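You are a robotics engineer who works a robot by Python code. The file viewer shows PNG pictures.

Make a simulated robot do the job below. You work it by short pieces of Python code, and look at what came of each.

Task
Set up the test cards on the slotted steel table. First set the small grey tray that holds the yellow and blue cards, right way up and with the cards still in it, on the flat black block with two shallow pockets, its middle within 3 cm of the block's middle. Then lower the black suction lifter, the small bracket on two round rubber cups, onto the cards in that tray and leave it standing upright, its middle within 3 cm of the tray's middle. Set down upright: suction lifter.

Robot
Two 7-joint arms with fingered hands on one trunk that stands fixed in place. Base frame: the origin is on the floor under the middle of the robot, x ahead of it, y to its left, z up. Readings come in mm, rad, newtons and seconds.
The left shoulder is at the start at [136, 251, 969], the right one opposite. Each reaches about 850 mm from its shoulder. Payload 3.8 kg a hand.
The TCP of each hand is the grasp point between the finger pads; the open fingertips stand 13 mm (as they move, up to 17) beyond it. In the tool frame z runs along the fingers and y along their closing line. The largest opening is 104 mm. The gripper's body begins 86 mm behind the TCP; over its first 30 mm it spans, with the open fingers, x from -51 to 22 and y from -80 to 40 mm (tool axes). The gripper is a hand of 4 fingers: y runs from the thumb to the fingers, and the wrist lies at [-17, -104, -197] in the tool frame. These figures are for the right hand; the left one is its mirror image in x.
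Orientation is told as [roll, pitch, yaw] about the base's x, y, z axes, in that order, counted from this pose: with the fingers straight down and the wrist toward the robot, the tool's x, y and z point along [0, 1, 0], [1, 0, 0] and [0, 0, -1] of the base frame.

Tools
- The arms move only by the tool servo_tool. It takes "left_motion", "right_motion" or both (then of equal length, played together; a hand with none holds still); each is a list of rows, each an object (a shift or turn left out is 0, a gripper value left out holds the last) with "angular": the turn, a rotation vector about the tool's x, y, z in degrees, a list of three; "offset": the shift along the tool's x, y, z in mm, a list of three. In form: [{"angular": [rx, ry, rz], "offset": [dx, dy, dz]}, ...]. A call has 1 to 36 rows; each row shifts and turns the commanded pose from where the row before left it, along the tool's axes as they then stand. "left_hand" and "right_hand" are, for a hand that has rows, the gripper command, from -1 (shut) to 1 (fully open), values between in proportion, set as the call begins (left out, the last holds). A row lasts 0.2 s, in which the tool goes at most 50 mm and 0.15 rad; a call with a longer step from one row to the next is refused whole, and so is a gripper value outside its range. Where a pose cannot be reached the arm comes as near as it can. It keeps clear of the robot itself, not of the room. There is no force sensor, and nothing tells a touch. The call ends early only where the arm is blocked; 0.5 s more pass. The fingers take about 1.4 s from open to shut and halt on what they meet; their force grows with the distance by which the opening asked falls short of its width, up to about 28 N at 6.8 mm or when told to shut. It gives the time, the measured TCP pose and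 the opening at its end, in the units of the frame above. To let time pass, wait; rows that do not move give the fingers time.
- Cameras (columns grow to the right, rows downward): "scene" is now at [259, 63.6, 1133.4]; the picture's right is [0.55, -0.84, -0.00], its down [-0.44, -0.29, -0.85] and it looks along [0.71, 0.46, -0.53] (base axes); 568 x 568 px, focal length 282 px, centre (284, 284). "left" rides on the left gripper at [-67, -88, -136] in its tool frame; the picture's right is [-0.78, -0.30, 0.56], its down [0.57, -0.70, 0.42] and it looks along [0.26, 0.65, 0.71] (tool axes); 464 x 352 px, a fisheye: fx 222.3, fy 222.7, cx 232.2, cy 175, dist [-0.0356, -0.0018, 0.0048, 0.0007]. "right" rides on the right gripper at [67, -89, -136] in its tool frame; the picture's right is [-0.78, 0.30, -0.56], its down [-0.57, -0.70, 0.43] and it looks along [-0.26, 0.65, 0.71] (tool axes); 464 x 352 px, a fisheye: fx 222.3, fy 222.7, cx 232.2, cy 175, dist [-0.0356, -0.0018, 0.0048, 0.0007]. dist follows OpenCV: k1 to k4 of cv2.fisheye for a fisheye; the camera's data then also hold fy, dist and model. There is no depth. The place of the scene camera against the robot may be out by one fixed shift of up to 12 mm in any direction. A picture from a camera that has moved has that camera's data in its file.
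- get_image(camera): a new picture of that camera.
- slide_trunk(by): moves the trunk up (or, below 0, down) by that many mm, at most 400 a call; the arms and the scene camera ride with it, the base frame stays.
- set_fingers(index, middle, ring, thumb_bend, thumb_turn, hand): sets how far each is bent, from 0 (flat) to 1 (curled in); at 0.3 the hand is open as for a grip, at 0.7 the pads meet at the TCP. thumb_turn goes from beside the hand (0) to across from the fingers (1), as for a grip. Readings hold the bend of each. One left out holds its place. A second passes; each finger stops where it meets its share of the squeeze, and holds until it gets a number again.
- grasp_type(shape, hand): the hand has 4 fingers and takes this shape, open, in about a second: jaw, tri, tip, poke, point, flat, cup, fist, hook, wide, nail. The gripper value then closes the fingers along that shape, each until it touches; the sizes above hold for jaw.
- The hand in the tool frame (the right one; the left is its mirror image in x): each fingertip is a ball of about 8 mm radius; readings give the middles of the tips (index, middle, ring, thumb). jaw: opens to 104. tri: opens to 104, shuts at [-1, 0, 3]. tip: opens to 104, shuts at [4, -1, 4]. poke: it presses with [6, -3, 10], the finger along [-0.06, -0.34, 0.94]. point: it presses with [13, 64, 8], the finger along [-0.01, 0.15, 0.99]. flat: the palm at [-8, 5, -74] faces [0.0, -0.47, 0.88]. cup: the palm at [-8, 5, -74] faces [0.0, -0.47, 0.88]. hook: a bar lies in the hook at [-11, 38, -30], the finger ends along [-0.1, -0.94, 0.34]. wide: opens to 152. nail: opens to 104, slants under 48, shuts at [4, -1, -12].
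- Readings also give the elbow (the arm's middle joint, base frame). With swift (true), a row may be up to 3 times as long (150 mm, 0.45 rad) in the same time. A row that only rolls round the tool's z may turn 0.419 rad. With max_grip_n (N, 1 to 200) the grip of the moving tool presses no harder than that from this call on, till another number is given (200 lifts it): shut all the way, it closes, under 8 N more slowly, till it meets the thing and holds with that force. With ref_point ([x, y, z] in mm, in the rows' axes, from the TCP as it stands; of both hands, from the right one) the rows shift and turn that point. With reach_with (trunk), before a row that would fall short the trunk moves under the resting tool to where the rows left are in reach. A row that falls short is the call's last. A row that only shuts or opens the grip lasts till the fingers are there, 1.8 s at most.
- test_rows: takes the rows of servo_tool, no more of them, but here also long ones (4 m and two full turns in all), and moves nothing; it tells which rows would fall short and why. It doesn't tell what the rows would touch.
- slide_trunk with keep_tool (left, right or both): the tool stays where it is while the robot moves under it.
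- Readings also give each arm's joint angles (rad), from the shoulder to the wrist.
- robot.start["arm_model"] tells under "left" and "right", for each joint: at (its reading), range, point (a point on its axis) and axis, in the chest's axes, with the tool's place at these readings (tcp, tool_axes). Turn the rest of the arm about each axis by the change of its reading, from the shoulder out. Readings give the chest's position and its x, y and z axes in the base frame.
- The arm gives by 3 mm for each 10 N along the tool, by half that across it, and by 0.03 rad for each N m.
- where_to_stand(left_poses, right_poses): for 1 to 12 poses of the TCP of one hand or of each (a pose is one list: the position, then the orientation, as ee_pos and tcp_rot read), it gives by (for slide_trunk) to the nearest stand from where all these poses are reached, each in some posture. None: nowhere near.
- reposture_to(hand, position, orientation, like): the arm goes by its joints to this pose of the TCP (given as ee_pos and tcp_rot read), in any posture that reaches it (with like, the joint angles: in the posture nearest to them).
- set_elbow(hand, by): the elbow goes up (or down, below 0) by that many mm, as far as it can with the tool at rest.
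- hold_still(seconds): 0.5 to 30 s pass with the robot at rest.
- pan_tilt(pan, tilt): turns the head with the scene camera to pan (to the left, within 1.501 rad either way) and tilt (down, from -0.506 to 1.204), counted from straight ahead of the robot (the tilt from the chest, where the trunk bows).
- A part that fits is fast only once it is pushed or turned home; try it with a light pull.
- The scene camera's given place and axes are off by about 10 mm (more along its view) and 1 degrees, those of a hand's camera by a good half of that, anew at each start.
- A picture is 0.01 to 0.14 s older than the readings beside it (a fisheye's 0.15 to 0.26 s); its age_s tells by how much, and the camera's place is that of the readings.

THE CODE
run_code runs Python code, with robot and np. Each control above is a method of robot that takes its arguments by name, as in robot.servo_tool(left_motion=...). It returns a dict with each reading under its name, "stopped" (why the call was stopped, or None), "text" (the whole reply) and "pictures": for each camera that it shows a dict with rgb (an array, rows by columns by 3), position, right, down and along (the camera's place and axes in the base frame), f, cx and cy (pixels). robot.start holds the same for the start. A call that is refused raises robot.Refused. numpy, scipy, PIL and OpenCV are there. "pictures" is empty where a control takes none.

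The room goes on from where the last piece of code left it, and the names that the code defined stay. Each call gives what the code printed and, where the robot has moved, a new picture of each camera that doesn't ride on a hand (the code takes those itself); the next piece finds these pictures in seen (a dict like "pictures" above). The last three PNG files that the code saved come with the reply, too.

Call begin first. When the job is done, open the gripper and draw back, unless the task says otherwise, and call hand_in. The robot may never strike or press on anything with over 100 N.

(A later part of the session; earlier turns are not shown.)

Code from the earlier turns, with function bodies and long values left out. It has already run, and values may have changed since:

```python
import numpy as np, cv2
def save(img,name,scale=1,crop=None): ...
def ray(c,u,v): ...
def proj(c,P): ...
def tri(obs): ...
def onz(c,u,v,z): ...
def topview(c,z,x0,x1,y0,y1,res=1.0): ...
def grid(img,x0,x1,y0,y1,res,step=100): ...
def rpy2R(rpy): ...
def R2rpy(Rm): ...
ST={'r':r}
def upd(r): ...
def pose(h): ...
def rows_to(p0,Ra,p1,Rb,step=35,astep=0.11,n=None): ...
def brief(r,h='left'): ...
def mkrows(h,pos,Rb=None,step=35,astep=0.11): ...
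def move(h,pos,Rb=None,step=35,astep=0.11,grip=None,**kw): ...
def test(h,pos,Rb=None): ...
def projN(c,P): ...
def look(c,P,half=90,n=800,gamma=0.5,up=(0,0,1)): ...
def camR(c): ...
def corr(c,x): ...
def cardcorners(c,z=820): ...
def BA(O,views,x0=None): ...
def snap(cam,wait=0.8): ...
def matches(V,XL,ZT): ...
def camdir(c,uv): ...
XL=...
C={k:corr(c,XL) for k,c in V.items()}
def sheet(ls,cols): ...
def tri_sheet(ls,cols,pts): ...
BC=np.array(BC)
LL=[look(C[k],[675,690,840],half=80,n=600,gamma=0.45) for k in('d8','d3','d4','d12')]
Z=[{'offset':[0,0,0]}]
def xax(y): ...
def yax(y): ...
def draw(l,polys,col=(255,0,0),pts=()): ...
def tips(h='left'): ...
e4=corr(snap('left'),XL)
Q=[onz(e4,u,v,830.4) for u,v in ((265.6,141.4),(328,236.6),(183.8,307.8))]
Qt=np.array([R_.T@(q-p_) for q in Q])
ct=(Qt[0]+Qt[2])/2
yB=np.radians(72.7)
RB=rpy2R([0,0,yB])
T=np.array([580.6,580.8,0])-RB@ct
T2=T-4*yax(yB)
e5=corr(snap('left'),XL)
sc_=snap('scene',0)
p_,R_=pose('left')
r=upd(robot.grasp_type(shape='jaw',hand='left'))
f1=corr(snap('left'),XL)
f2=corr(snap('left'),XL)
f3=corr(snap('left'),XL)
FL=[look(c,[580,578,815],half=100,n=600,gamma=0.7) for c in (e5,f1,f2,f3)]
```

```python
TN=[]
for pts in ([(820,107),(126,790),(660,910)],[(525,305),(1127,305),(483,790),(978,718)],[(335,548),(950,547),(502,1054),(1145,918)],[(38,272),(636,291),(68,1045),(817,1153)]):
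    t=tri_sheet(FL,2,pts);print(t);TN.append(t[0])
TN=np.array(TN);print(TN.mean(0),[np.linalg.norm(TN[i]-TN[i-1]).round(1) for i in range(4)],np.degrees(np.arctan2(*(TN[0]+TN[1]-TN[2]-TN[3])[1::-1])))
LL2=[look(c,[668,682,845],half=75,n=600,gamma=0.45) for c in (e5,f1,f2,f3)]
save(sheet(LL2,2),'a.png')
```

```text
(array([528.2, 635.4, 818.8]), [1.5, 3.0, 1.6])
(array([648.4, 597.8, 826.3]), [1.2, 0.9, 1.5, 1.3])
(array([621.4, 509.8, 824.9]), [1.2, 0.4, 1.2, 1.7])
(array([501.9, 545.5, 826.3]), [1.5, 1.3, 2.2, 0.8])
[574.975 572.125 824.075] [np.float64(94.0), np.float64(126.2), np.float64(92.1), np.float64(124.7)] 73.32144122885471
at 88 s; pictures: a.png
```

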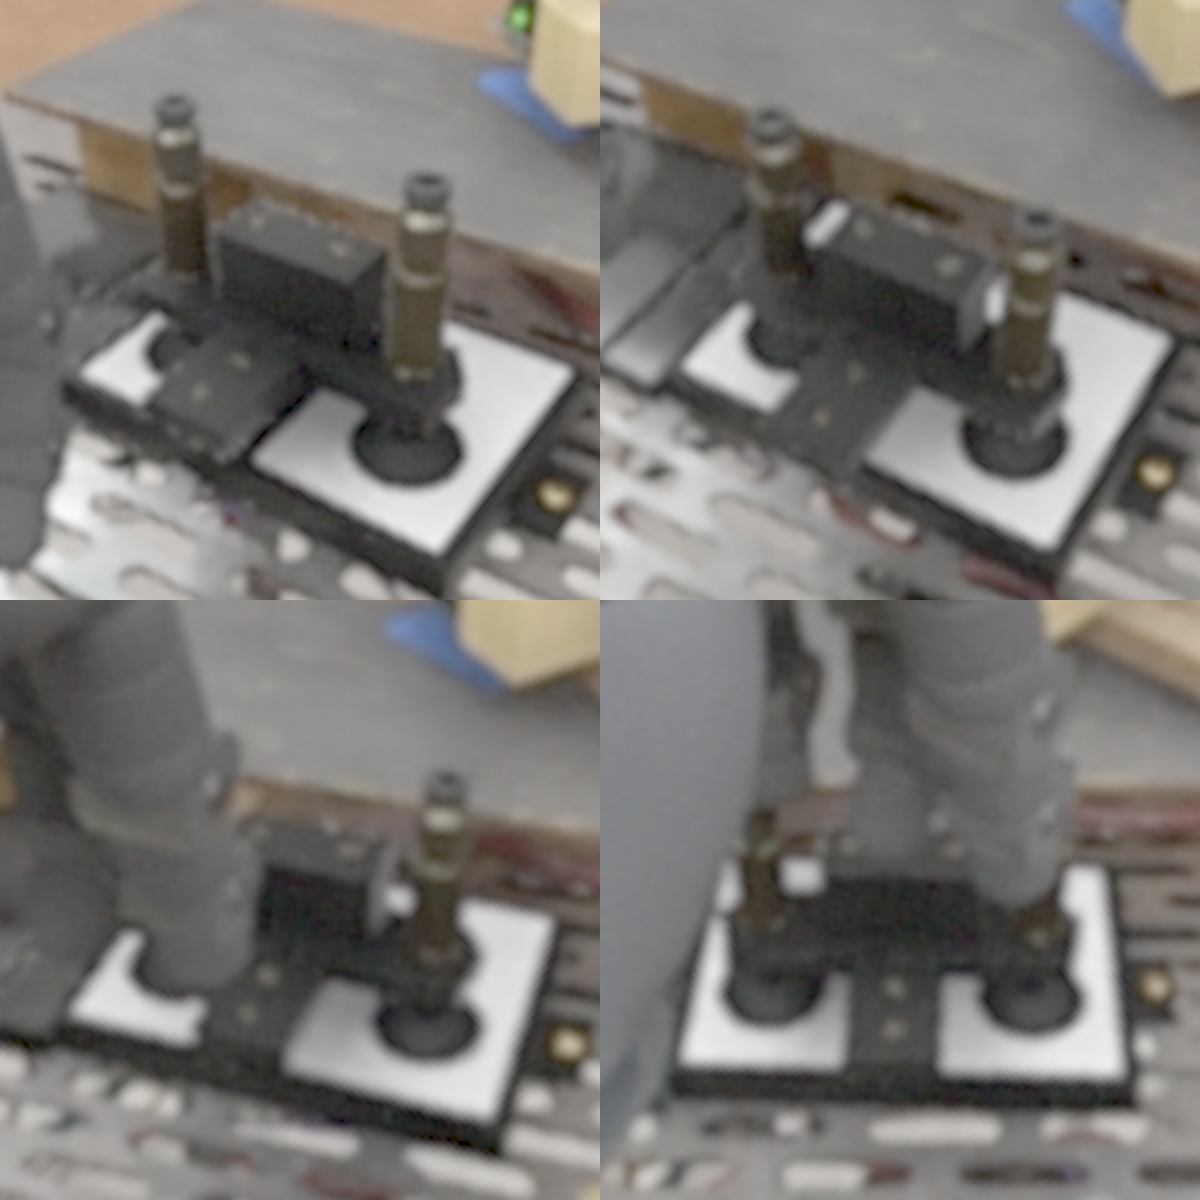

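```python
for n,pts in dict(stemL=[(174,104),(771,122)],stemR=[(426,184),(1037,222),(445,783)],
  screwL=[(256,223),(863,230),(260,830),(849,845)],screwR=[(338,247),(949,265),(350,847),(947,848)],
  tab1=[(240,360),(855,372),(267,973),(893,986)],tab2=[(201,389),(821,415),(248,1016),(893,1029)],
  cupR=[(409,450),(1016,440),(430,1025),(1032,1000)],cardFR=[(441,555),(1046,550),(494,1118),(1123,1073)],
  blkFR=[(350,285),(962,298),(368,875)],blkFL=[(217,238),(820,246)],blkBR=[(385,250),(993,258),(388,840)]).items():
    print(n,tri_sheet(LL2,2,pts))
r=upd(robot.grasp_type(shape='tri',hand='left')); print(r['left_width'],r['left_fingertips'],r['left_bend'])
move('left',[590,600,960],[0,0,0.8],step=20)
for g in (0.2,0,-0.2,-0.4,-0.65):
    r=upd(robot.servo_tool(left_motion=Z*3,left_hand=g,max_grip_n=200)); print(g,r['left_width'],r['left_fingertips'],r['left_bend'])
f4=corr(snap('left'),XL); save(f4['rgb'],'a.png',2.2)
OL=[look(c,[745,720,910],half=130,n=600,gamma=0.7) for c in (C['d3'],C['d4'],C['d12'],C['d11'])]
save(sheet(OL,2),'b.png')
```

```text
stemL (array([642.5, 700.3, 892.4]), [0.5, 0.5])
stemR (array([688.7, 653.5, 890.7]), [0.5, 0.6, 0.3])
screwL (array([660.2, 690.4, 863.4]), [1.3, 1.0, 1.2, 1.0])
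screwR (array([676. , 673. , 864.1]), [1.2, 1.3, 0.7, 1.3])
tab1 (array([650.8, 666.7, 839.9]), [1.0, 1.3, 0.1, 1.2])
tab2 (array([639.8, 655.2, 841.6]), [1.4, 1.1, 0.9, 0.8])
cupR (array([690.2, 654.2, 814.4]), [0.7, 0.6, 0.9, 1.2])
cardFR (array([686.8, 621.3, 814.3]), [0.1, 0.6, 1.1, 0.5])
blkFR (array([676.7, 664.1, 861.1]), [1.2, 0.9, 0.7])
blkFL (array([649.7, 690.1, 861. ]), [0.6, 0.6])
blkBR (array([687.1, 672.3, 863.3]), [0.7, 0.9, 0.2])
101.6 [[-11.8, 58.4, 2.8], [10.6, 59.7, 3.9], [29.7, -6.7, -51.9], [-0.3, -60.0, 0.7]] [0.31, 0.3, 0.93, 0.3, 0.98]
t 90.3 stopped None pos [588.7, 599.8, 960.5] rot [0.008, 0.006, 0.802] w 101.3 elbow [204.8, 531.9, 1210.1] q [-0.614, 2.035, 0.545, 1.405, 1.365, -1.007, 1.112]
0.2 62.2 [[-10.4, 39.1, 4.3], [10.7, 38.7, 3.9], [29.8, -7.1, -53.5], [-0.2, -38.9, 2.8]] [0.46, 0.46, 0.95, 0.46, 1.0]
0 50.7 [[-10.0, 32.8, 4.2], [11.2, 34.3, 2.7], [29.8, -7.1, -53.5], [0.1, -33.9, 3.8]] [0.5, 0.5, 0.95, 0.51, 1.0]
-0.2 41.2 [[-9.1, 27.6, 4.5], [10.3, 28.6, 4.0], [29.8, -7.1, -53.5], [-0.2, -29.2, 2.5]] [0.54, 0.54, 0.95, 0.54, 1.0]
-0.4 30.8 [[-8.4, 22.7, 3.9], [11.6, 23.7, 3.8], [29.8, -7.1, -53.5], [0.4, -23.5, 3.6]] [0.58, 0.58, 0.95, 0.58, 1.0]
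-0.65 18.3 [[-7.5, 17.4, 4.4], [10.7, 16.2, 3.8], [29.8, -7.1, -53.5], [0.2, -16.7, 2.1]] [0.64, 0.64, 0.95, 0.63, 1.0]
at 98 s; pictures: scene, a.png, b.png
```

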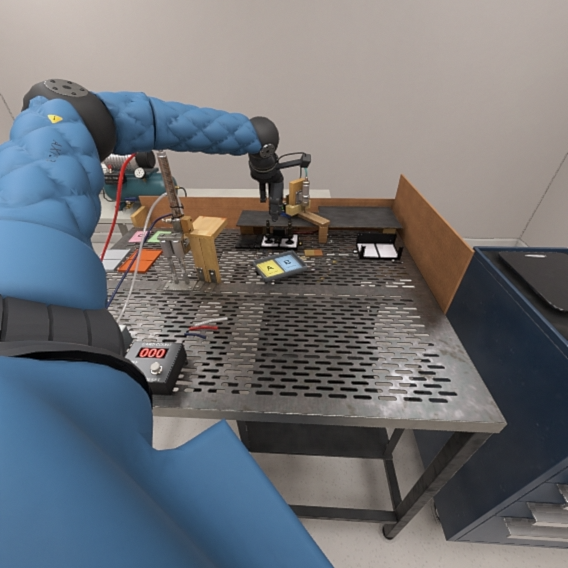

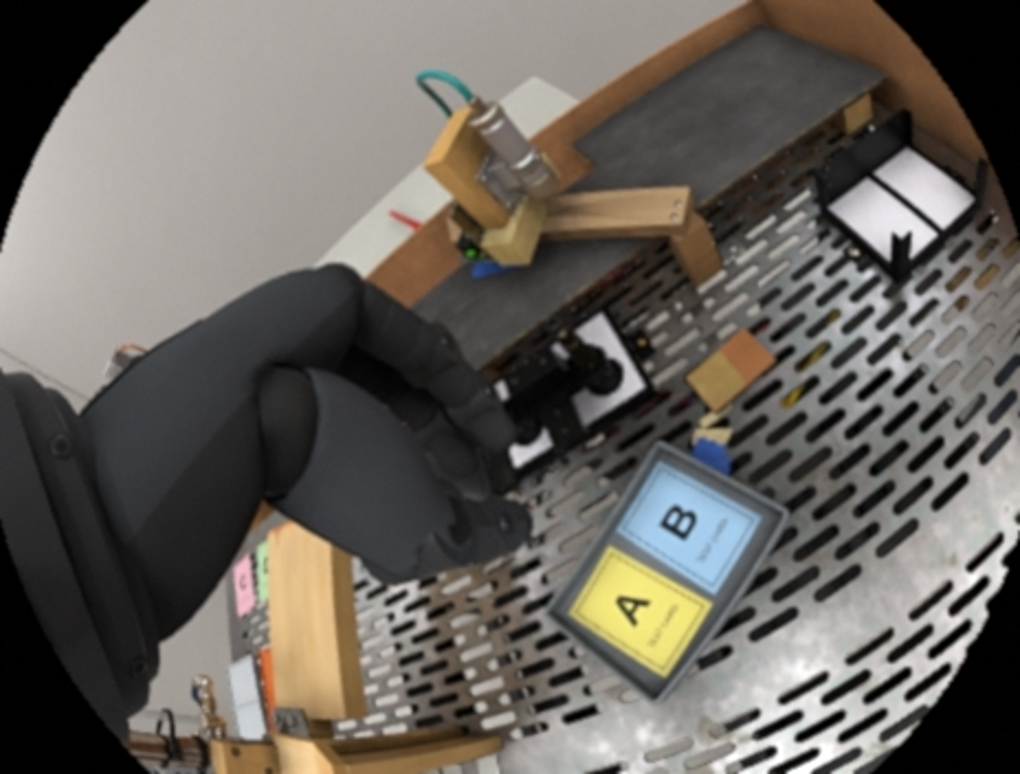

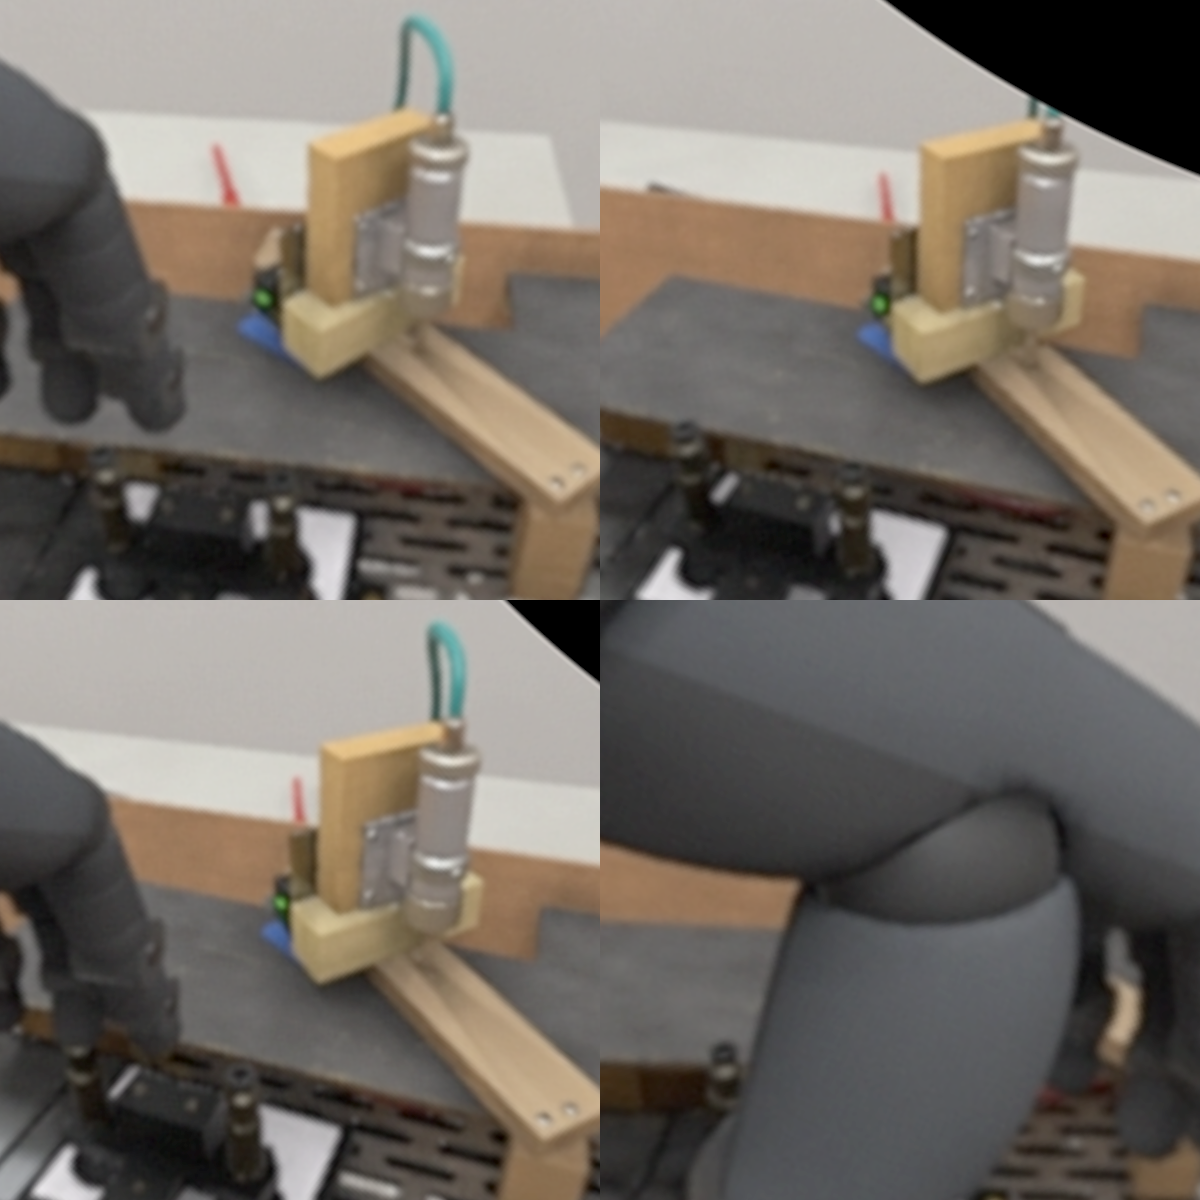

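```python
move('left',[520,450,1050],[0,0,0.3],step=30)
test('left',[440,340,1190],[0,0,-0.6])
move('left',[440,340,1190],[0,0,-0.6],step=30)
upd(robot.pan_tilt(pan=0.75,tilt=0.1))
g1=snap('scene'); p_,R_=pose('left')
l=look(g1,p_+[0,0,45],half=110,n=900,gamma=0.55)
def gridtool(l,p_,R_,x):
    polys=[]
    for z in range(-80,21,20): polys.append([p_+R_@[x,-60,z],p_+R_@[x,80,z]])
    for y in range(-60,81,20): polys.append([p_+R_@[x,y,-80],p_+R_@[x,y,20]])
    return draw(l,polys,pts=tips())
save(gridtool(l,p_,R_,30)['rgb'],'a.png')
```

```text
t 100.1 stopped None pos [519.7, 449.0, 1049.0] rot [-0.002, -0.002, 0.303] w 17.4 elbow [139.5, 554.6, 1215.1] q [-0.229, 1.864, 0.588, 1.937, 1.403, -1.211, 0.89]
every row is in reach
left fingertips at the last pose, as now bent (base frame): [[450.0, 325.0, 1186.0], [461.0, 341.0, 1186.0], [452.0, 370.0, 1244.0], [426.0, 351.0, 1187.0]]
t 102.3 stopped None pos [439.2, 342.2, 1190.9] rot [0.001, 0.001, -0.604] w 17.4 elbow [129.6, 543.8, 1250.1] q [-0.096, 1.939, 0.871, 1.847, 2.124, -1.358, 0.002]
at 104 s; pictures: scene, a.png
```

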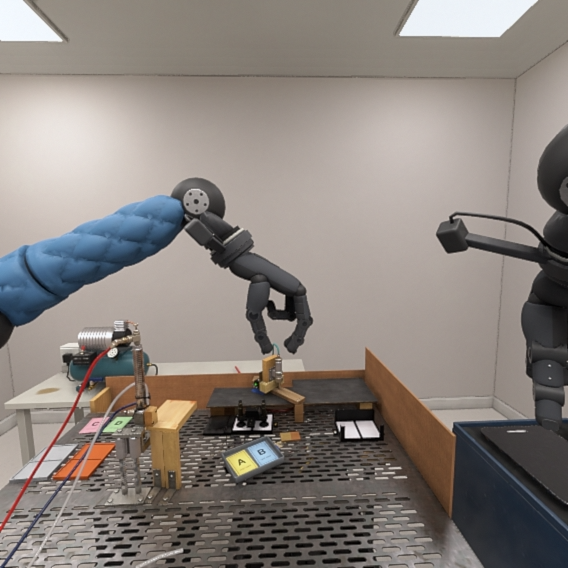

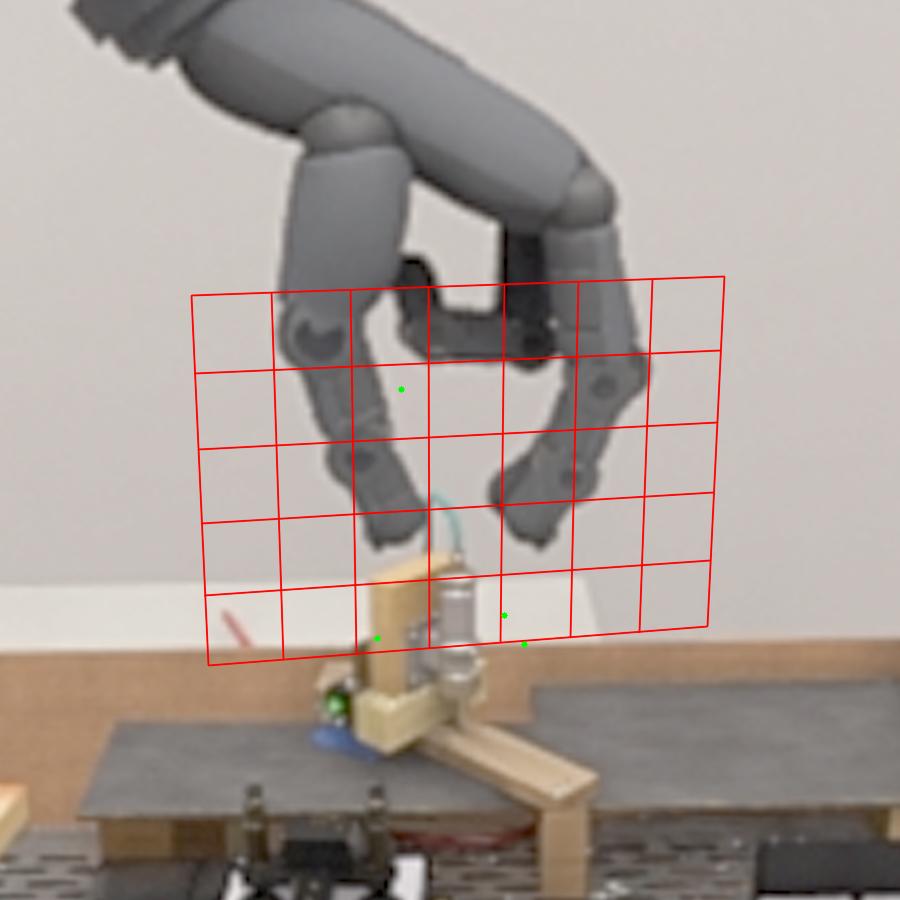

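```python
def sf(**k):
    r=upd(robot.set_fingers(hand='left',**k)); print(k,r['stopped'],r['left_width'],r['left_fingertips'],r['left_bend']); return r
r=upd(robot.grasp_type(shape='jaw',hand='left'))
sf(index=0.52,middle=0.52,ring=0.42,thumb_bend=0.52,thumb_turn=1.0)
sf(index=0.52,middle=0.52,thumb_bend=0.52)
g2=snap('scene',0.5)
sf(index=0.65,middle=0.65,thumb_bend=0.65)
g3=snap('scene',0.5)
sf(index=0.8,middle=0.8,thumb_bend=0.8)
g4=snap('scene',0.5)
save(sheet([look(g,p_+[0,0,65],half=90,n=500,gamma=0.55) for g in(g2,g3,g4)],3),'a.png')
sf(index=0.52,middle=0.52,thumb_bend=0.52)
```

```text
{'index': 0.52, 'middle': 0.52, 'ring': 0.42, 'thumb_bend': 0.52, 'thumb_turn': 1.0} None 55.5 [[-10.3, 37.6, 6.1], [11.5, 30.7, 4.0], [33.9, 43.0, -0.1], [0.5, -32.3, 3.5]] [0.46, 0.52, 0.42, 0.51, 1.0]
{'index': 0.52, 'middle': 0.52, 'thumb_bend': 0.52} None 49.2 [[-9.5, 31.1, 4.3], [11.5, 30.7, 4.0], [33.9, 43.0, -0.1], [0.5, -32.3, 3.5]] [0.52, 0.52, 0.42, 0.52, 1.0]
{'index': 0.65, 'middle': 0.65, 'thumb_bend': 0.65} None 16.3 [[-7.7, 14.0, 4.3], [11.4, 15.5, 3.4], [33.9, 43.0, -0.1], [-0.1, -15.0, 3.0]] [0.65, 0.65, 0.42, 0.65, 1.0]
{'index': 0.8, 'middle': 0.8, 'thumb_bend': 0.8} None 0.1 [[-7.0, 6.7, 0.1], [10.7, -5.7, -12.0], [33.9, 43.0, -0.1], [-2.5, -3.2, 0.0]] [0.72, 0.78, 0.42, 0.75, 1.0]
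{'index': 0.52, 'middle': 0.52, 'thumb_bend': 0.52} None 49.2 [[-9.9, 31.1, 4.4], [12.3, 29.7, 3.9], [33.9, 43.0, -0.1], [-0.7, -32.4, 2.9]] [0.52, 0.53, 0.42, 0.53, 1.0]
at 113 s; pictures: scene, a.png
```

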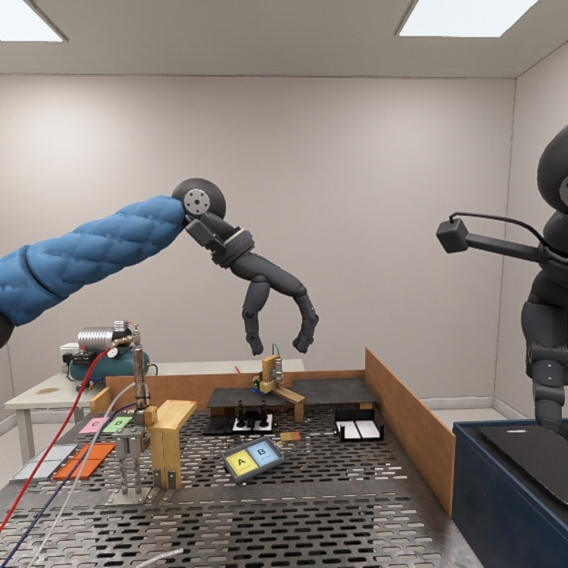

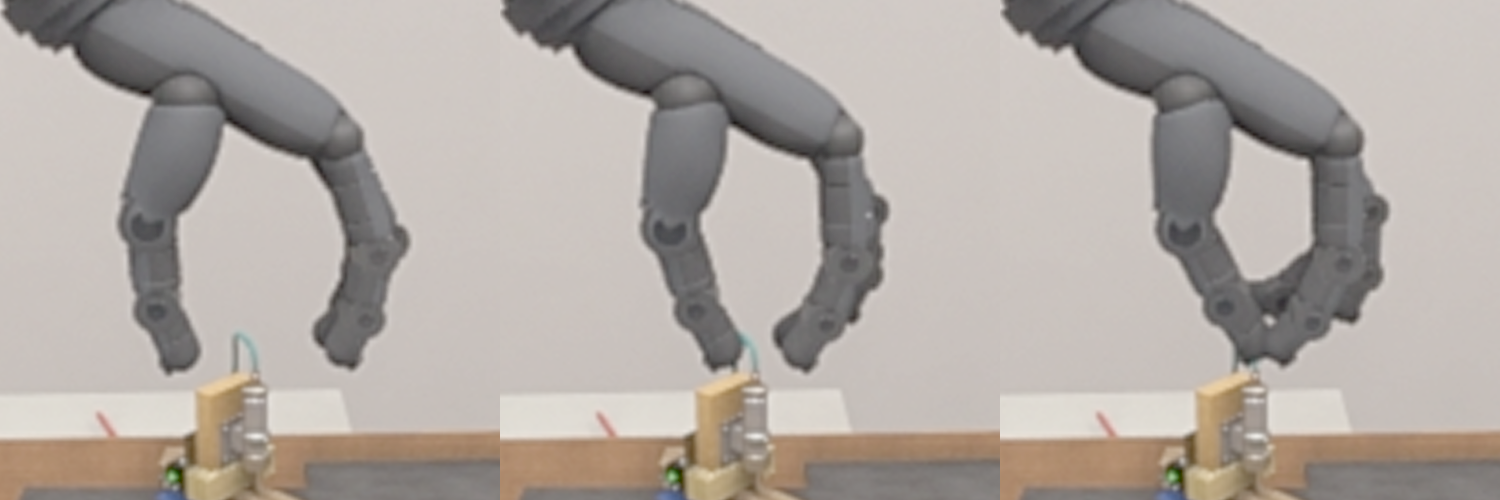

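```python
upd(robot.pan_tilt(pan=0.85,tilt=0.6))
sf(index=0.52,middle=0.52,ring=0.44,thumb_bend=0.52)
move('left',[520,470,1070],[0,0,0.4],step=30)
yL=np.radians(44.6); RL=rpy2R([0,0,yL])
LC=np.array([668.1,681.7,0]); GL=LC-1.5*xax(yL)
move('left',[620,630,960],RL,step=30)
h0=corr(snap('left'),XL)
test('left',GL+[0,0,857],RL)
move('left',GL+[0,0,925],RL,step=20)
h1=corr(snap('left'),XL); brief(ST['r']); print(ST['r']['left_fingertips'])
def box(cn,y,hx,hy,z): return [cn+sx*hx*xax(y)+sy*hy*yax(y)+[0,0,z] for sx,sy in((1,1),(1,-1),(-1,-1),(-1,1))]
HL=[look(c,[668,682,860],half=75,n=700,gamma=0.45) for c in (h0,h1)]
save(sheet([draw(l,[box(LC,yL,19,7,862)]) for l in HL],2),'a.png')
```

```text
{'index': 0.52, 'middle': 0.52, 'ring': 0.44, 'thumb_bend': 0.52} None 49.4 [[-9.9, 31.1, 4.4], [11.4, 30.9, 4.0], [33.0, 42.1, -0.6], [-0.7, -32.4, 2.9]] [0.52, 0.52, 0.44, 0.51, 1.0]
t 117.8 stopped None pos [522.2, 470.2, 1069.3] rot [0.002, -0.006, 0.402] w 49.4 elbow [138.6, 551.1, 1224.8] q [-0.208, 1.888, 0.599, 1.878, 1.41, -1.271, 0.927]
t 119.9 stopped None pos [620.8, 630.4, 959.7] rot [-0.002, 0.007, 0.775] w 49.3 elbow [241.3, 511.7, 1213.2] q [-0.791, 2.138, 0.585, 1.127, 1.553, -0.881, 0.915]
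left hand would fall short: row 4 (row 4: joint 1 at its end (1 is at the shoulder); short by 28.0 mm and 0.0 rad; the last pose is in reach with the trunk moved by -50.0 mm; with reach_with the robot looks for a place from which the rows are in reach)
left fingertips at the last pose, as now bent (base frame): [[697.0, 694.0, 854.0], [682.0, 709.0, 854.0], [674.0, 732.0, 858.0], [645.0, 657.0, 855.0]]
t 122.1 stopped None pos [665.2, 677.7, 929.4] rot [0.0, 0.0, 0.784] w 49.3 elbow [320.8, 462.2, 1163.3] q [-1.154, 2.396, 0.452, 0.475, 2.25, -0.771, 0.429]
t 122.9 stopped None pos [665.3, 677.4, 929.1] rot [0.0, 0.0, 0.784] w 49.3 elbow [320.8, 462.2, 1163.3] q [-1.154, 2.396, 0.454, 0.476, 2.246, -0.771, 0.433]
[[-9.9, 31.1, 4.4], [11.4, 30.9, 4.0], [33.0, 42.1, -0.6], [-0.7, -32.4, 2.9]]
at 123 s; pictures: scene, a.png
```

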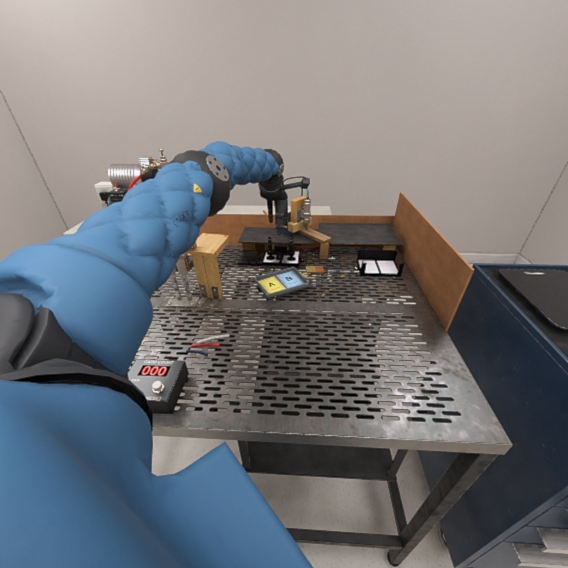

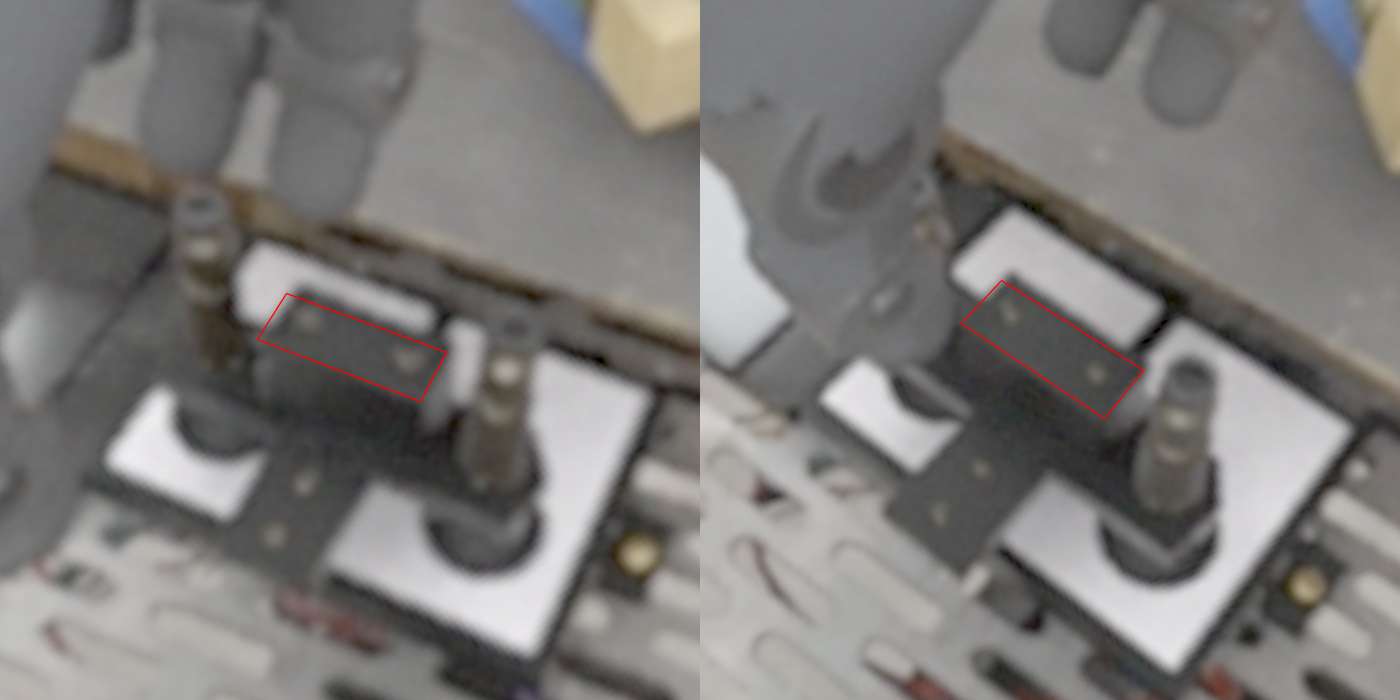

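```python
move('left',[610,615,970],RL,step=20)
r=upd(robot.slide_trunk(by=-120,keep_tool='left')); print(r['text'])
test('left',GL+[0,0,857],RL)
for n,pts in dict(screwL=[(307,319),(1008,313)],screwR=[(406,358),(1096,373)]).items():
    extra={'screwL':[(LL2[0],256,223),(LL2[1],263,230),(LL2[2],260,230),(LL2[3],249,245)],'screwR':[(LL2[0],338,247),(LL2[1],349,265),(LL2[2],350,247),(LL2[3],347,248)]}[n]
    print(n,tri([(HL[0],*pts[0]),(HL[1],pts[1][0]-700,pts[1][1])]+extra))
print([onz(HL[1],u-700,v,862) for u,v in((1012,273),(1146,362),(1108,412),(967,318))])
```

```text
t 124.4 stopped None pos [608.9, 614.3, 968.7] rot [-0.005, -0.004, 0.778] w 49.3 elbow [244.0, 478.7, 1275.3] q [-0.565, 2.346, 0.07, 1.258, 1.859, -0.648, 0.969]
time_s: 126.9
left_ee_pos: [608.4, 613.5, 969.9]
left_tcp_rot: [-0.004, -0.003, 0.774]
left_width: 49.3
left_shape: fingers
left_bend: [0.52, 0.52, 0.44, 0.51, 1.0]
left_fingertips: [[-9.9, 31.1, 4.4], [11.4, 30.9, 4.0], [33.0, 42.1, -0.6], [-0.7, -32.4, 2.9]]
left_joint angles: [-0.084, 2.33, 0.026, 1.33, 1.906, -0.897, 0.817]
left_elbow: [226.7, 481.5, 1196.5]
right_ee_pos: [533.8, 55.6, 1059.2]
right_tcp_rot: [0.001, 0.005, 0.001]
right_width: 104.0
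right_shape: jaw
right_bend: [0.3, 0.3, 0.3, 0.3, 0.98]
right_fingertips: [[12.4, 59.3, 2.7], [-11.1, 60.2, 3.5], [-34.6, 60.4, 0.2], [0.3, -59.8, 0.9]]
right_joint angles: [2.393, 0.082, -1.381, 1.517, -1.681, 1.745, -1.724]
right_elbow: [394.8, -249.6, 1175.4]
trunk travel left (down, up): [-155.0, 601.0]
chest position: [107.4, 2.3, 1006.0]
chest axes: [[0.9613, -0.0004, -0.2754], [-0.0001, 1.0, -0.0017], [0.2754, 0.0016, 0.9613]]
head pan, tilt: [0.852, 0.6]
every row is in reach
left fingertips at the last pose, as now bent (base frame): [[698.0, 696.0, 853.0], [684.0, 711.0, 853.0], [676.0, 734.0, 857.0], [647.0, 659.0, 854.0]]
screwL (array([660.4, 690.7, 863.2]), [1.0, 0.3, 1.5, 0.8, 1.1, 1.1])
screwR (array([676.3, 673.1, 863.9]), [0.9, 0.3, 1.5, 1.0, 0.6, 1.4])
[array([662.5, 701.6, 862. ]), array([687.4, 674.9, 862. ]), array([677.4, 664.5, 862. ]), array([651.3, 691.4, 862. ])]
at 127 s; pictures: scene
```

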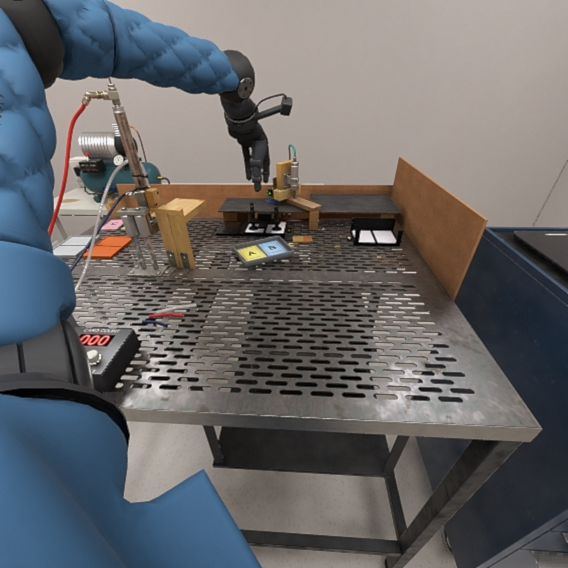

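```python
yL=np.radians(43.8); RL=rpy2R([0,0,yL]); LC=np.array([668.6,682.2,0]); GL=LC-1.5*xax(yL)
move('left',GL+[0,0,930],RL,step=20)
upd(robot.hold_still(seconds=0.5))
move('left',GL+[0,0,885],RL,step=12)
h2=corr(snap('left'),XL); brief(ST['r']); print(tips().round(1))
sc_=snap('scene',0)
save(sheet([draw(look(h2,[668,682,860],half=75,n=700,gamma=0.45),[box(LC,yL,19,7.5,863.5)],pts=tips()),look(sc_,[690,705,875],half=100,n=700,gamma=0.5)],2),'a.png')
```

```text
t 128.4 stopped None pos [671.0, 680.6, 929.5] rot [-0.001, 0.003, 0.764] w 49.3 elbow [315.5, 477.6, 1125.1] q [-0.607, 2.323, 0.332, 0.714, 2.121, -0.92, 0.442]
t 130.3 stopped None pos [672.2, 683.3, 882.6] rot [0.0, -0.004, 0.766] w 49.3 elbow [312.9, 487.8, 1113.6] q [-0.644, 2.29, 0.309, 0.805, 2.075, -0.806, 0.52]
t 131.1 stopped None pos [671.4, 682.6, 882.6] rot [0.0, -0.002, 0.766] w 49.3 elbow [311.8, 487.9, 1110.8] q [-0.649, 2.29, 0.312, 0.799, 2.079, -0.808, 0.517]
[[700.7 697.  878.3]
 [685.8 712.2 878.7]
 [678.9 735.6 883.3]
 [648.5 659.6 879.6]]
at 131 s; pictures: scene, a.png
```

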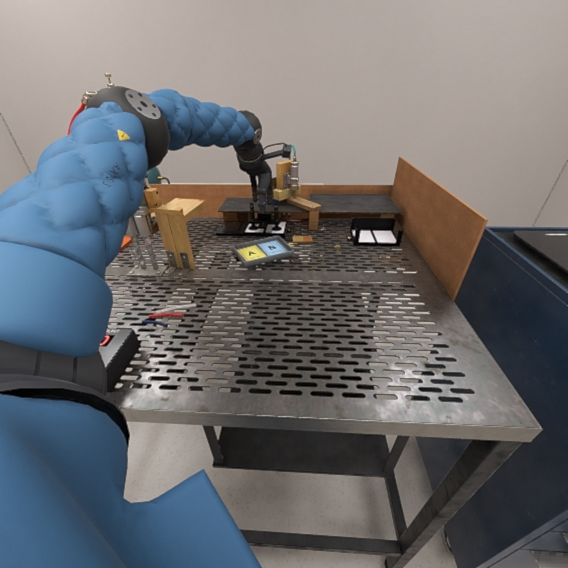

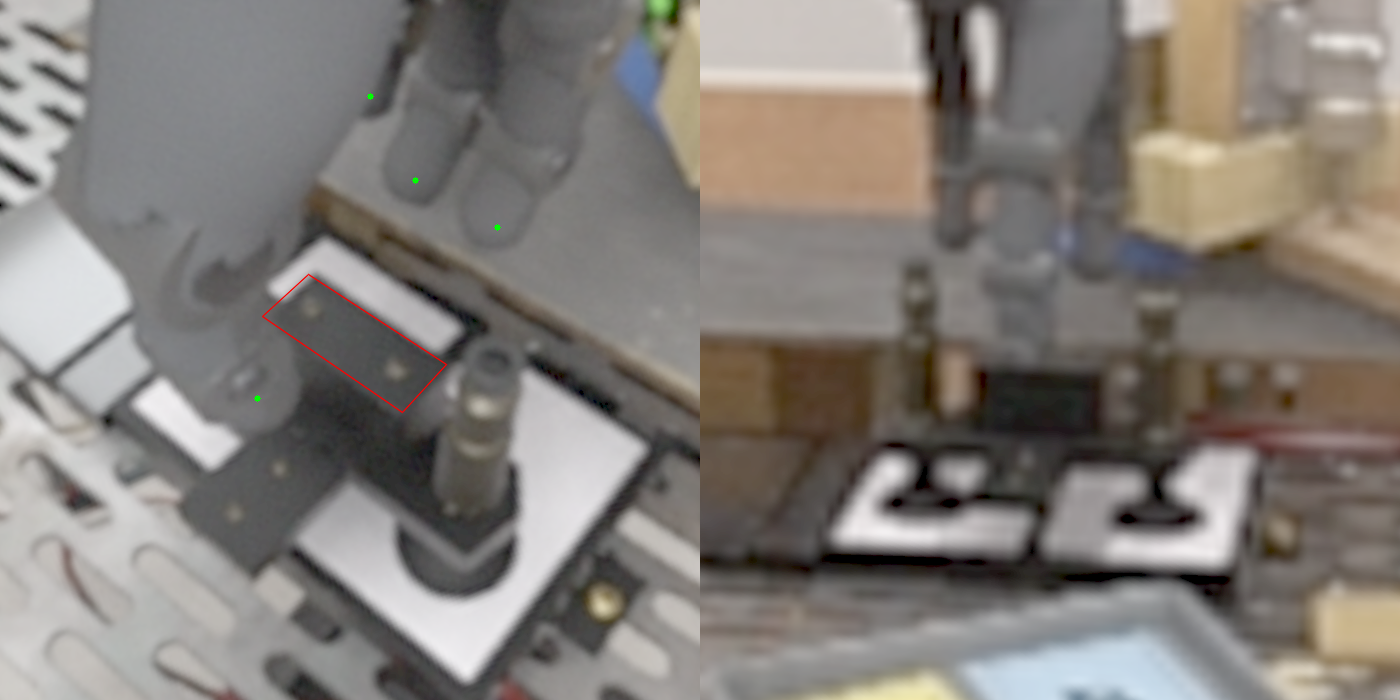

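```python
lh=look(h2,[668,682,860],half=75,n=700)
for z in (840,850,860):
    print(z,[round(float(onz(l,u,v,z)@yax(yL)-LC@yax(yL)),1) for l,u,v in((lh,325,182),(lh,690,395),(HL[0],60,125),(HL[0],690,315),(LL2[0],5,97),(LL2[0],595,266))])
print(tri([(lh,280,467),(HL[1],282,467),(LL2[0],240,360),(LL2[2],267,373),(LL2[3],293,386)]))
print(tri([(lh,311,307),(HL[1],308,313),(LL2[0],256,223),(LL2[2],260,230),(LL2[3],249,245)]))
print(tri([(lh,395,369),(HL[1],396,373),(LL2[0],338,247),(LL2[2],350,247),(LL2[3],347,248)]))
print(tri([(lh,492,361),(HL[1],492,373),(LL2[0],426,184),(LL2[2],445,183)]))
```

```text
840 [49.9, 51.0, 46.5, 57.1, 51.7, 63.1]
850 [42.2, 43.3, 38.5, 48.6, 36.9, 47.5]
860 [34.6, 35.5, 30.4, 40.2, 22.1, 31.9]
(array([650.2, 666.1, 840.4]), [0.4, 0.2, 0.8, 0.4, 1.0])
(array([660.2, 691. , 863.1]), [1.0, 0.3, 1.2, 1.4, 0.8])
(array([675.9, 673.1, 864.1]), [0.4, 0.5, 1.1, 0.8, 1.3])
(array([690.1, 656.5, 888.7]), [0.2, 0.3, 0.7, 0.9])
at 131 s; pictures: none, as the robot has not moved
```

```python
sf(index=0.58,middle=0.58,ring=0.58,thumb_bend=0.58)
LC=np.array([668.3,682.2,0]); GL=LC-1.5*xax(yL)
move('left',GL+[0,0,872],RL,step=5)
upd(robot.hold_still(seconds=0.6)); brief(ST['r'])
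move('left',GL+[0,0,862],RL,step=4,max_grip_n=20)
upd(robot.hold_still(seconds=0.6)); brief(ST['r'])
move('left',GL+[0,0,857.5],RL,step=2)
h3=corr(snap('left'),XL); brief(ST['r']); print(tips().round(1),ST['r']['left_fingertips'],ST['r']['left_shape'])
sc_=snap('scene',0)
save(sheet([draw(look(h3,[668,682,855],half=75,n=700,gamma=0.45),[box(LC,yL,19,7.5,863.5)],pts=tips()),look(sc_,[690,705,875],half=100,n=700,gamma=0.5)],2),'a.png')
```

```text
{'index': 0.58, 'middle': 0.58, 'ring': 0.58, 'thumb_bend': 0.58} None 36.2 [[-8.4, 23.8, 3.9], [11.4, 25.4, 4.2], [32.5, 24.6, 0.9], [0.6, -26.6, 2.8]] [0.57, 0.57, 0.57, 0.57, 1.0]
t 133.6 stopped None pos [669.9, 681.3, 871.3] rot [0.0, -0.002, 0.766] w 35.9 elbow [308.6, 493.2, 1110.9] q [-0.641, 2.279, 0.293, 0.845, 2.056, -0.777, 0.552]
t 134.2 stopped None pos [669.9, 681.2, 871.5] rot [0.0, -0.002, 0.766] w 35.9 elbow [308.6, 493.2, 1110.9] q [-0.641, 2.279, 0.293, 0.843, 2.056, -0.777, 0.552]
t 135.1 stopped None pos [670.8, 680.4, 861.7] rot [0.0, -0.002, 0.766] w 35.9 elbow [311.0, 487.5, 1109.9] q [-0.651, 2.276, 0.288, 0.859, 2.047, -0.756, 0.571]
t 135.7 stopped None pos [670.8, 680.3, 861.9] rot [0.0, -0.002, 0.766] w 35.9 elbow [311.0, 487.5, 1109.9] q [-0.651, 2.276, 0.288, 0.859, 2.047, -0.756, 0.569]
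t 136.7 stopped None pos [667.1, 682.1, 857.2] rot [0.001, 0.01, 0.765] w 35.9 elbow [311.5, 491.3, 1103.6] q [-0.66, 2.271, 0.295, 0.855, 2.053, -0.759, 0.56]
t 137.5 stopped None pos [667.1, 682.1, 857.0] rot [0.001, 0.01, 0.765] w 35.9 elbow [311.5, 491.3, 1103.6] q [-0.66, 2.271, 0.295, 0.855, 2.053, -0.761, 0.56]
[[690.1 692.5 852.9]
 [677.5 707.9 852.6]
 [662.3 722.6 855.9]
 [647.5 664.1 854.5]] [[-8.4, 23.8, 3.9], [11.4, 25.4, 4.2], [32.5, 24.6, 0.9], [0.6, -26.6, 2.8]] fingers
at 138 s; pictures: scene, a.png
```

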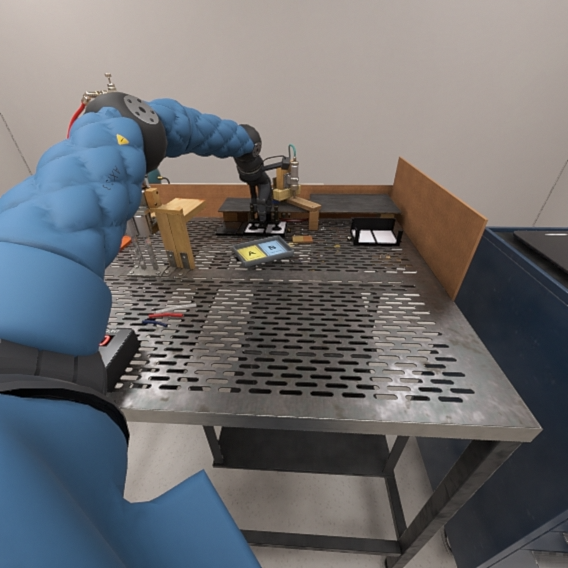

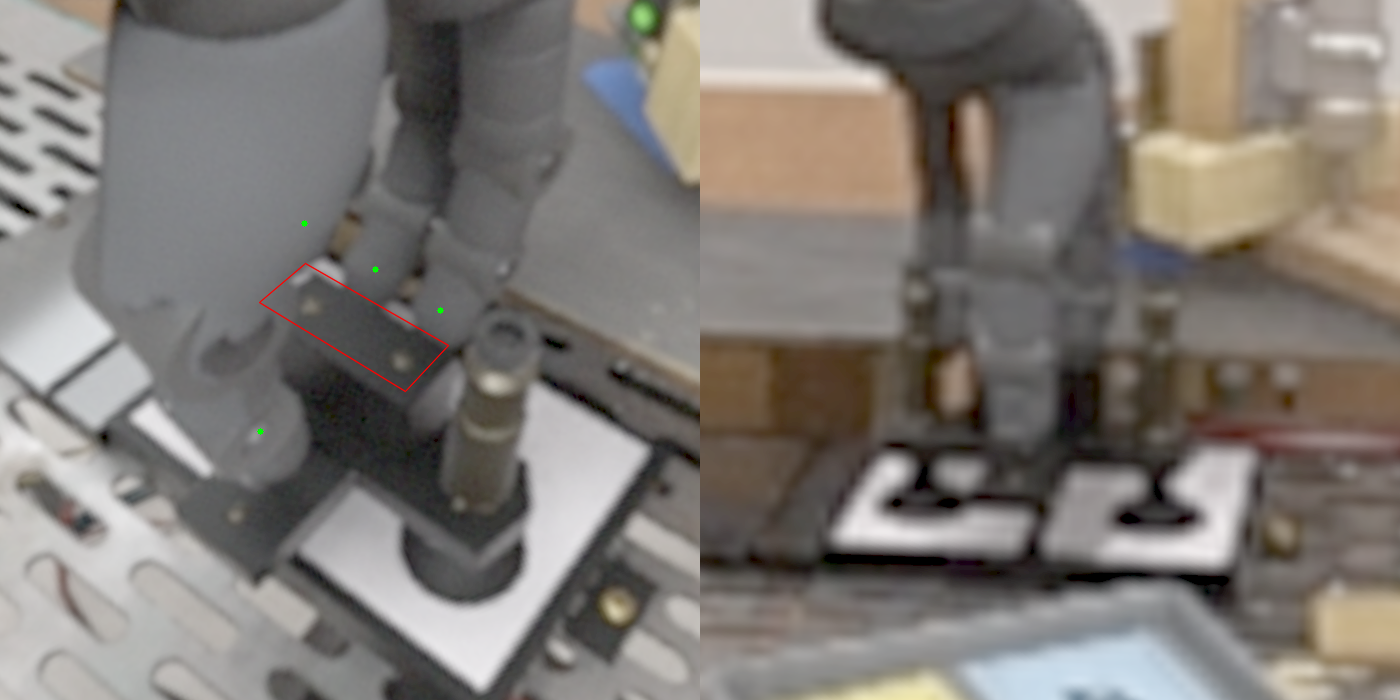

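```python
sf(index=0.62,middle=0.62,thumb_bend=0.62)
sf(index=0.645,middle=0.645,thumb_bend=0.645)
sf(index=0.70,middle=0.70,thumb_bend=0.70)
h4=corr(snap('left'),XL); brief(ST['r']); print(tips().round(1),ST['r']['left_fingertips'],ST['r']['left_bend'])
sc_=snap('scene',0)
save(sheet([draw(look(h4,[668,682,855],half=75,n=700,gamma=0.45),[box(LC,yL,19,7.5,863.5)],pts=tips()),look(sc_,[690,705,875],half=100,n=700,gamma=0.5)],2),'a.png')
```

```text
{'index': 0.62, 'middle': 0.62, 'thumb_bend': 0.62} None 23.6 [[-7.9, 17.5, 4.3], [10.5, 19.2, 4.0], [32.5, 24.6, 0.9], [0.4, -18.9, 3.3]] [0.62, 0.62, 0.57, 0.62, 1.0]
{'index': 0.645, 'middle': 0.645, 'thumb_bend': 0.645} None 18.1 [[-8.4, 15.2, 4.9], [10.8, 14.5, 4.4], [32.5, 24.6, 0.9], [-0.4, -16.6, 2.6]] [0.64, 0.65, 0.57, 0.63, 1.0]
{'index': 0.7, 'middle': 0.7, 'thumb_bend': 0.7} None 17.6 [[-8.2, 15.3, 5.1], [10.9, 15.3, 4.6], [32.5, 24.6, 0.9], [0.0, -16.0, 4.4]] [0.64, 0.64, 0.57, 0.67, 1.0]
t 141.8 stopped None pos [667.2, 680.4, 858.8] rot [-0.001, 0.008, 0.765] w 16.6 elbow [311.5, 491.3, 1103.6] q [-0.66, 2.271, 0.297, 0.853, 2.054, -0.761, 0.56]
[[685.7 686.1 853.6]
 [672.  700.5 852. ]
 [662.4 720.9 857.7]
 [656.5 672.3 855.2]] [[-8.7, 17.3, 5.1], [11.2, 17.4, 6.6], [32.5, 24.6, 0.9], [1.6, -13.3, 3.7]] [0.62, 0.62, 0.57, 0.69, 1.0]
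at 142 s; pictures: scene, a.png
```

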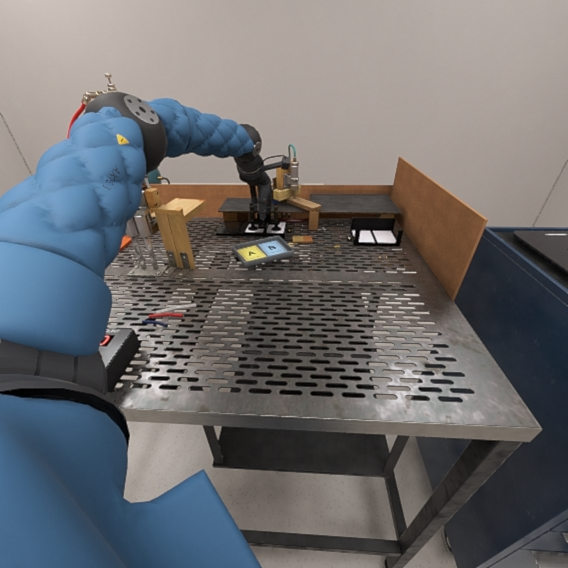

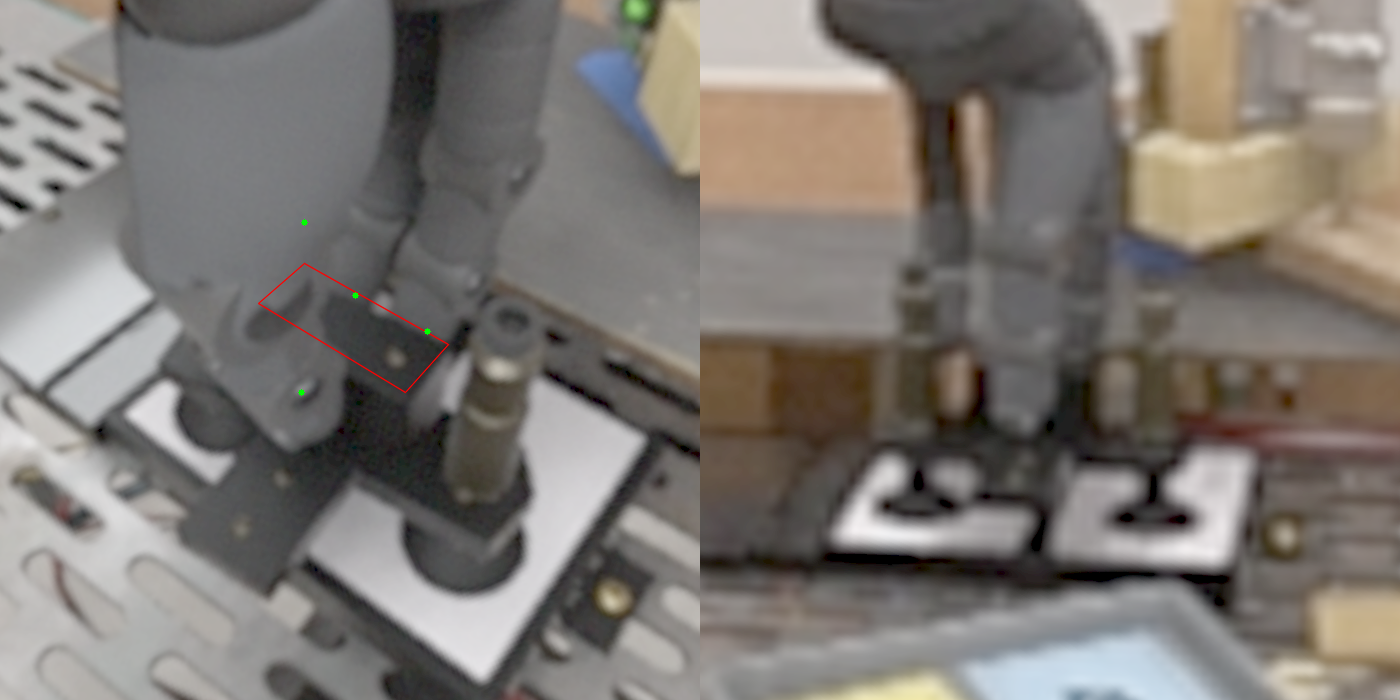

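```python
p_,R_=pose('left'); Pg=p_.copy()
move('left',p_+[0,0,12],RL,step=3)
h5=corr(snap('left'),XL); brief(ST['r']); print(ST['r']['left_fingertips'],ST['r']['left_bend'])
h6=corr(snap('left',3),XL); brief(ST['r']); print(ST['r']['left_fingertips'],ST['r']['left_bend'])
sc_=snap('scene',0)
def lookT(c,off=(0,0,10),half=75,n=600,gamma=0.45): return look(c,c['tp']+c['tR']@np.array(off,float),half=half,n=n,gamma=gamma,up=-c['tR'][:,2])
save(sheet([lookT(h4),lookT(h5),lookT(h6),look(sc_,[690,705,875],half=100,n=600,gamma=0.5)],2),'a.png')
```

```text
t 143.1 stopped None pos [667.7, 681.6, 869.0] rot [0.0, 0.0, 0.758] w 16.6 elbow [309.0, 492.7, 1111.1] q [-0.639, 2.271, 0.3, 0.85, 2.049, -0.777, 0.545]
t 143.9 stopped None pos [667.9, 681.5, 869.3] rot [-0.001, 0.0, 0.756] w 16.6 elbow [309.3, 491.9, 1111.9] q [-0.639, 2.271, 0.3, 0.848, 2.049, -0.777, 0.543]
[[-8.7, 17.3, 5.1], [11.1, 20.1, 7.7], [32.5, 24.6, 0.9], [5.7, -11.0, 4.1]] [0.61, 0.59, 0.57, 0.71, 1.0]
t 146.9 stopped None pos [667.9, 681.6, 869.3] rot [0.0, 0.0, 0.76] w 16.6 elbow [309.3, 491.9, 1111.9] q [-0.639, 2.271, 0.3, 0.848, 2.049, -0.777, 0.543]
[[-8.7, 17.3, 5.1], [11.1, 20.1, 7.7], [32.5, 24.6, 0.9], [5.7, -11.0, 4.1]] [0.61, 0.59, 0.57, 0.71, 1.0]
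at 147 s; pictures: scene, a.png
```

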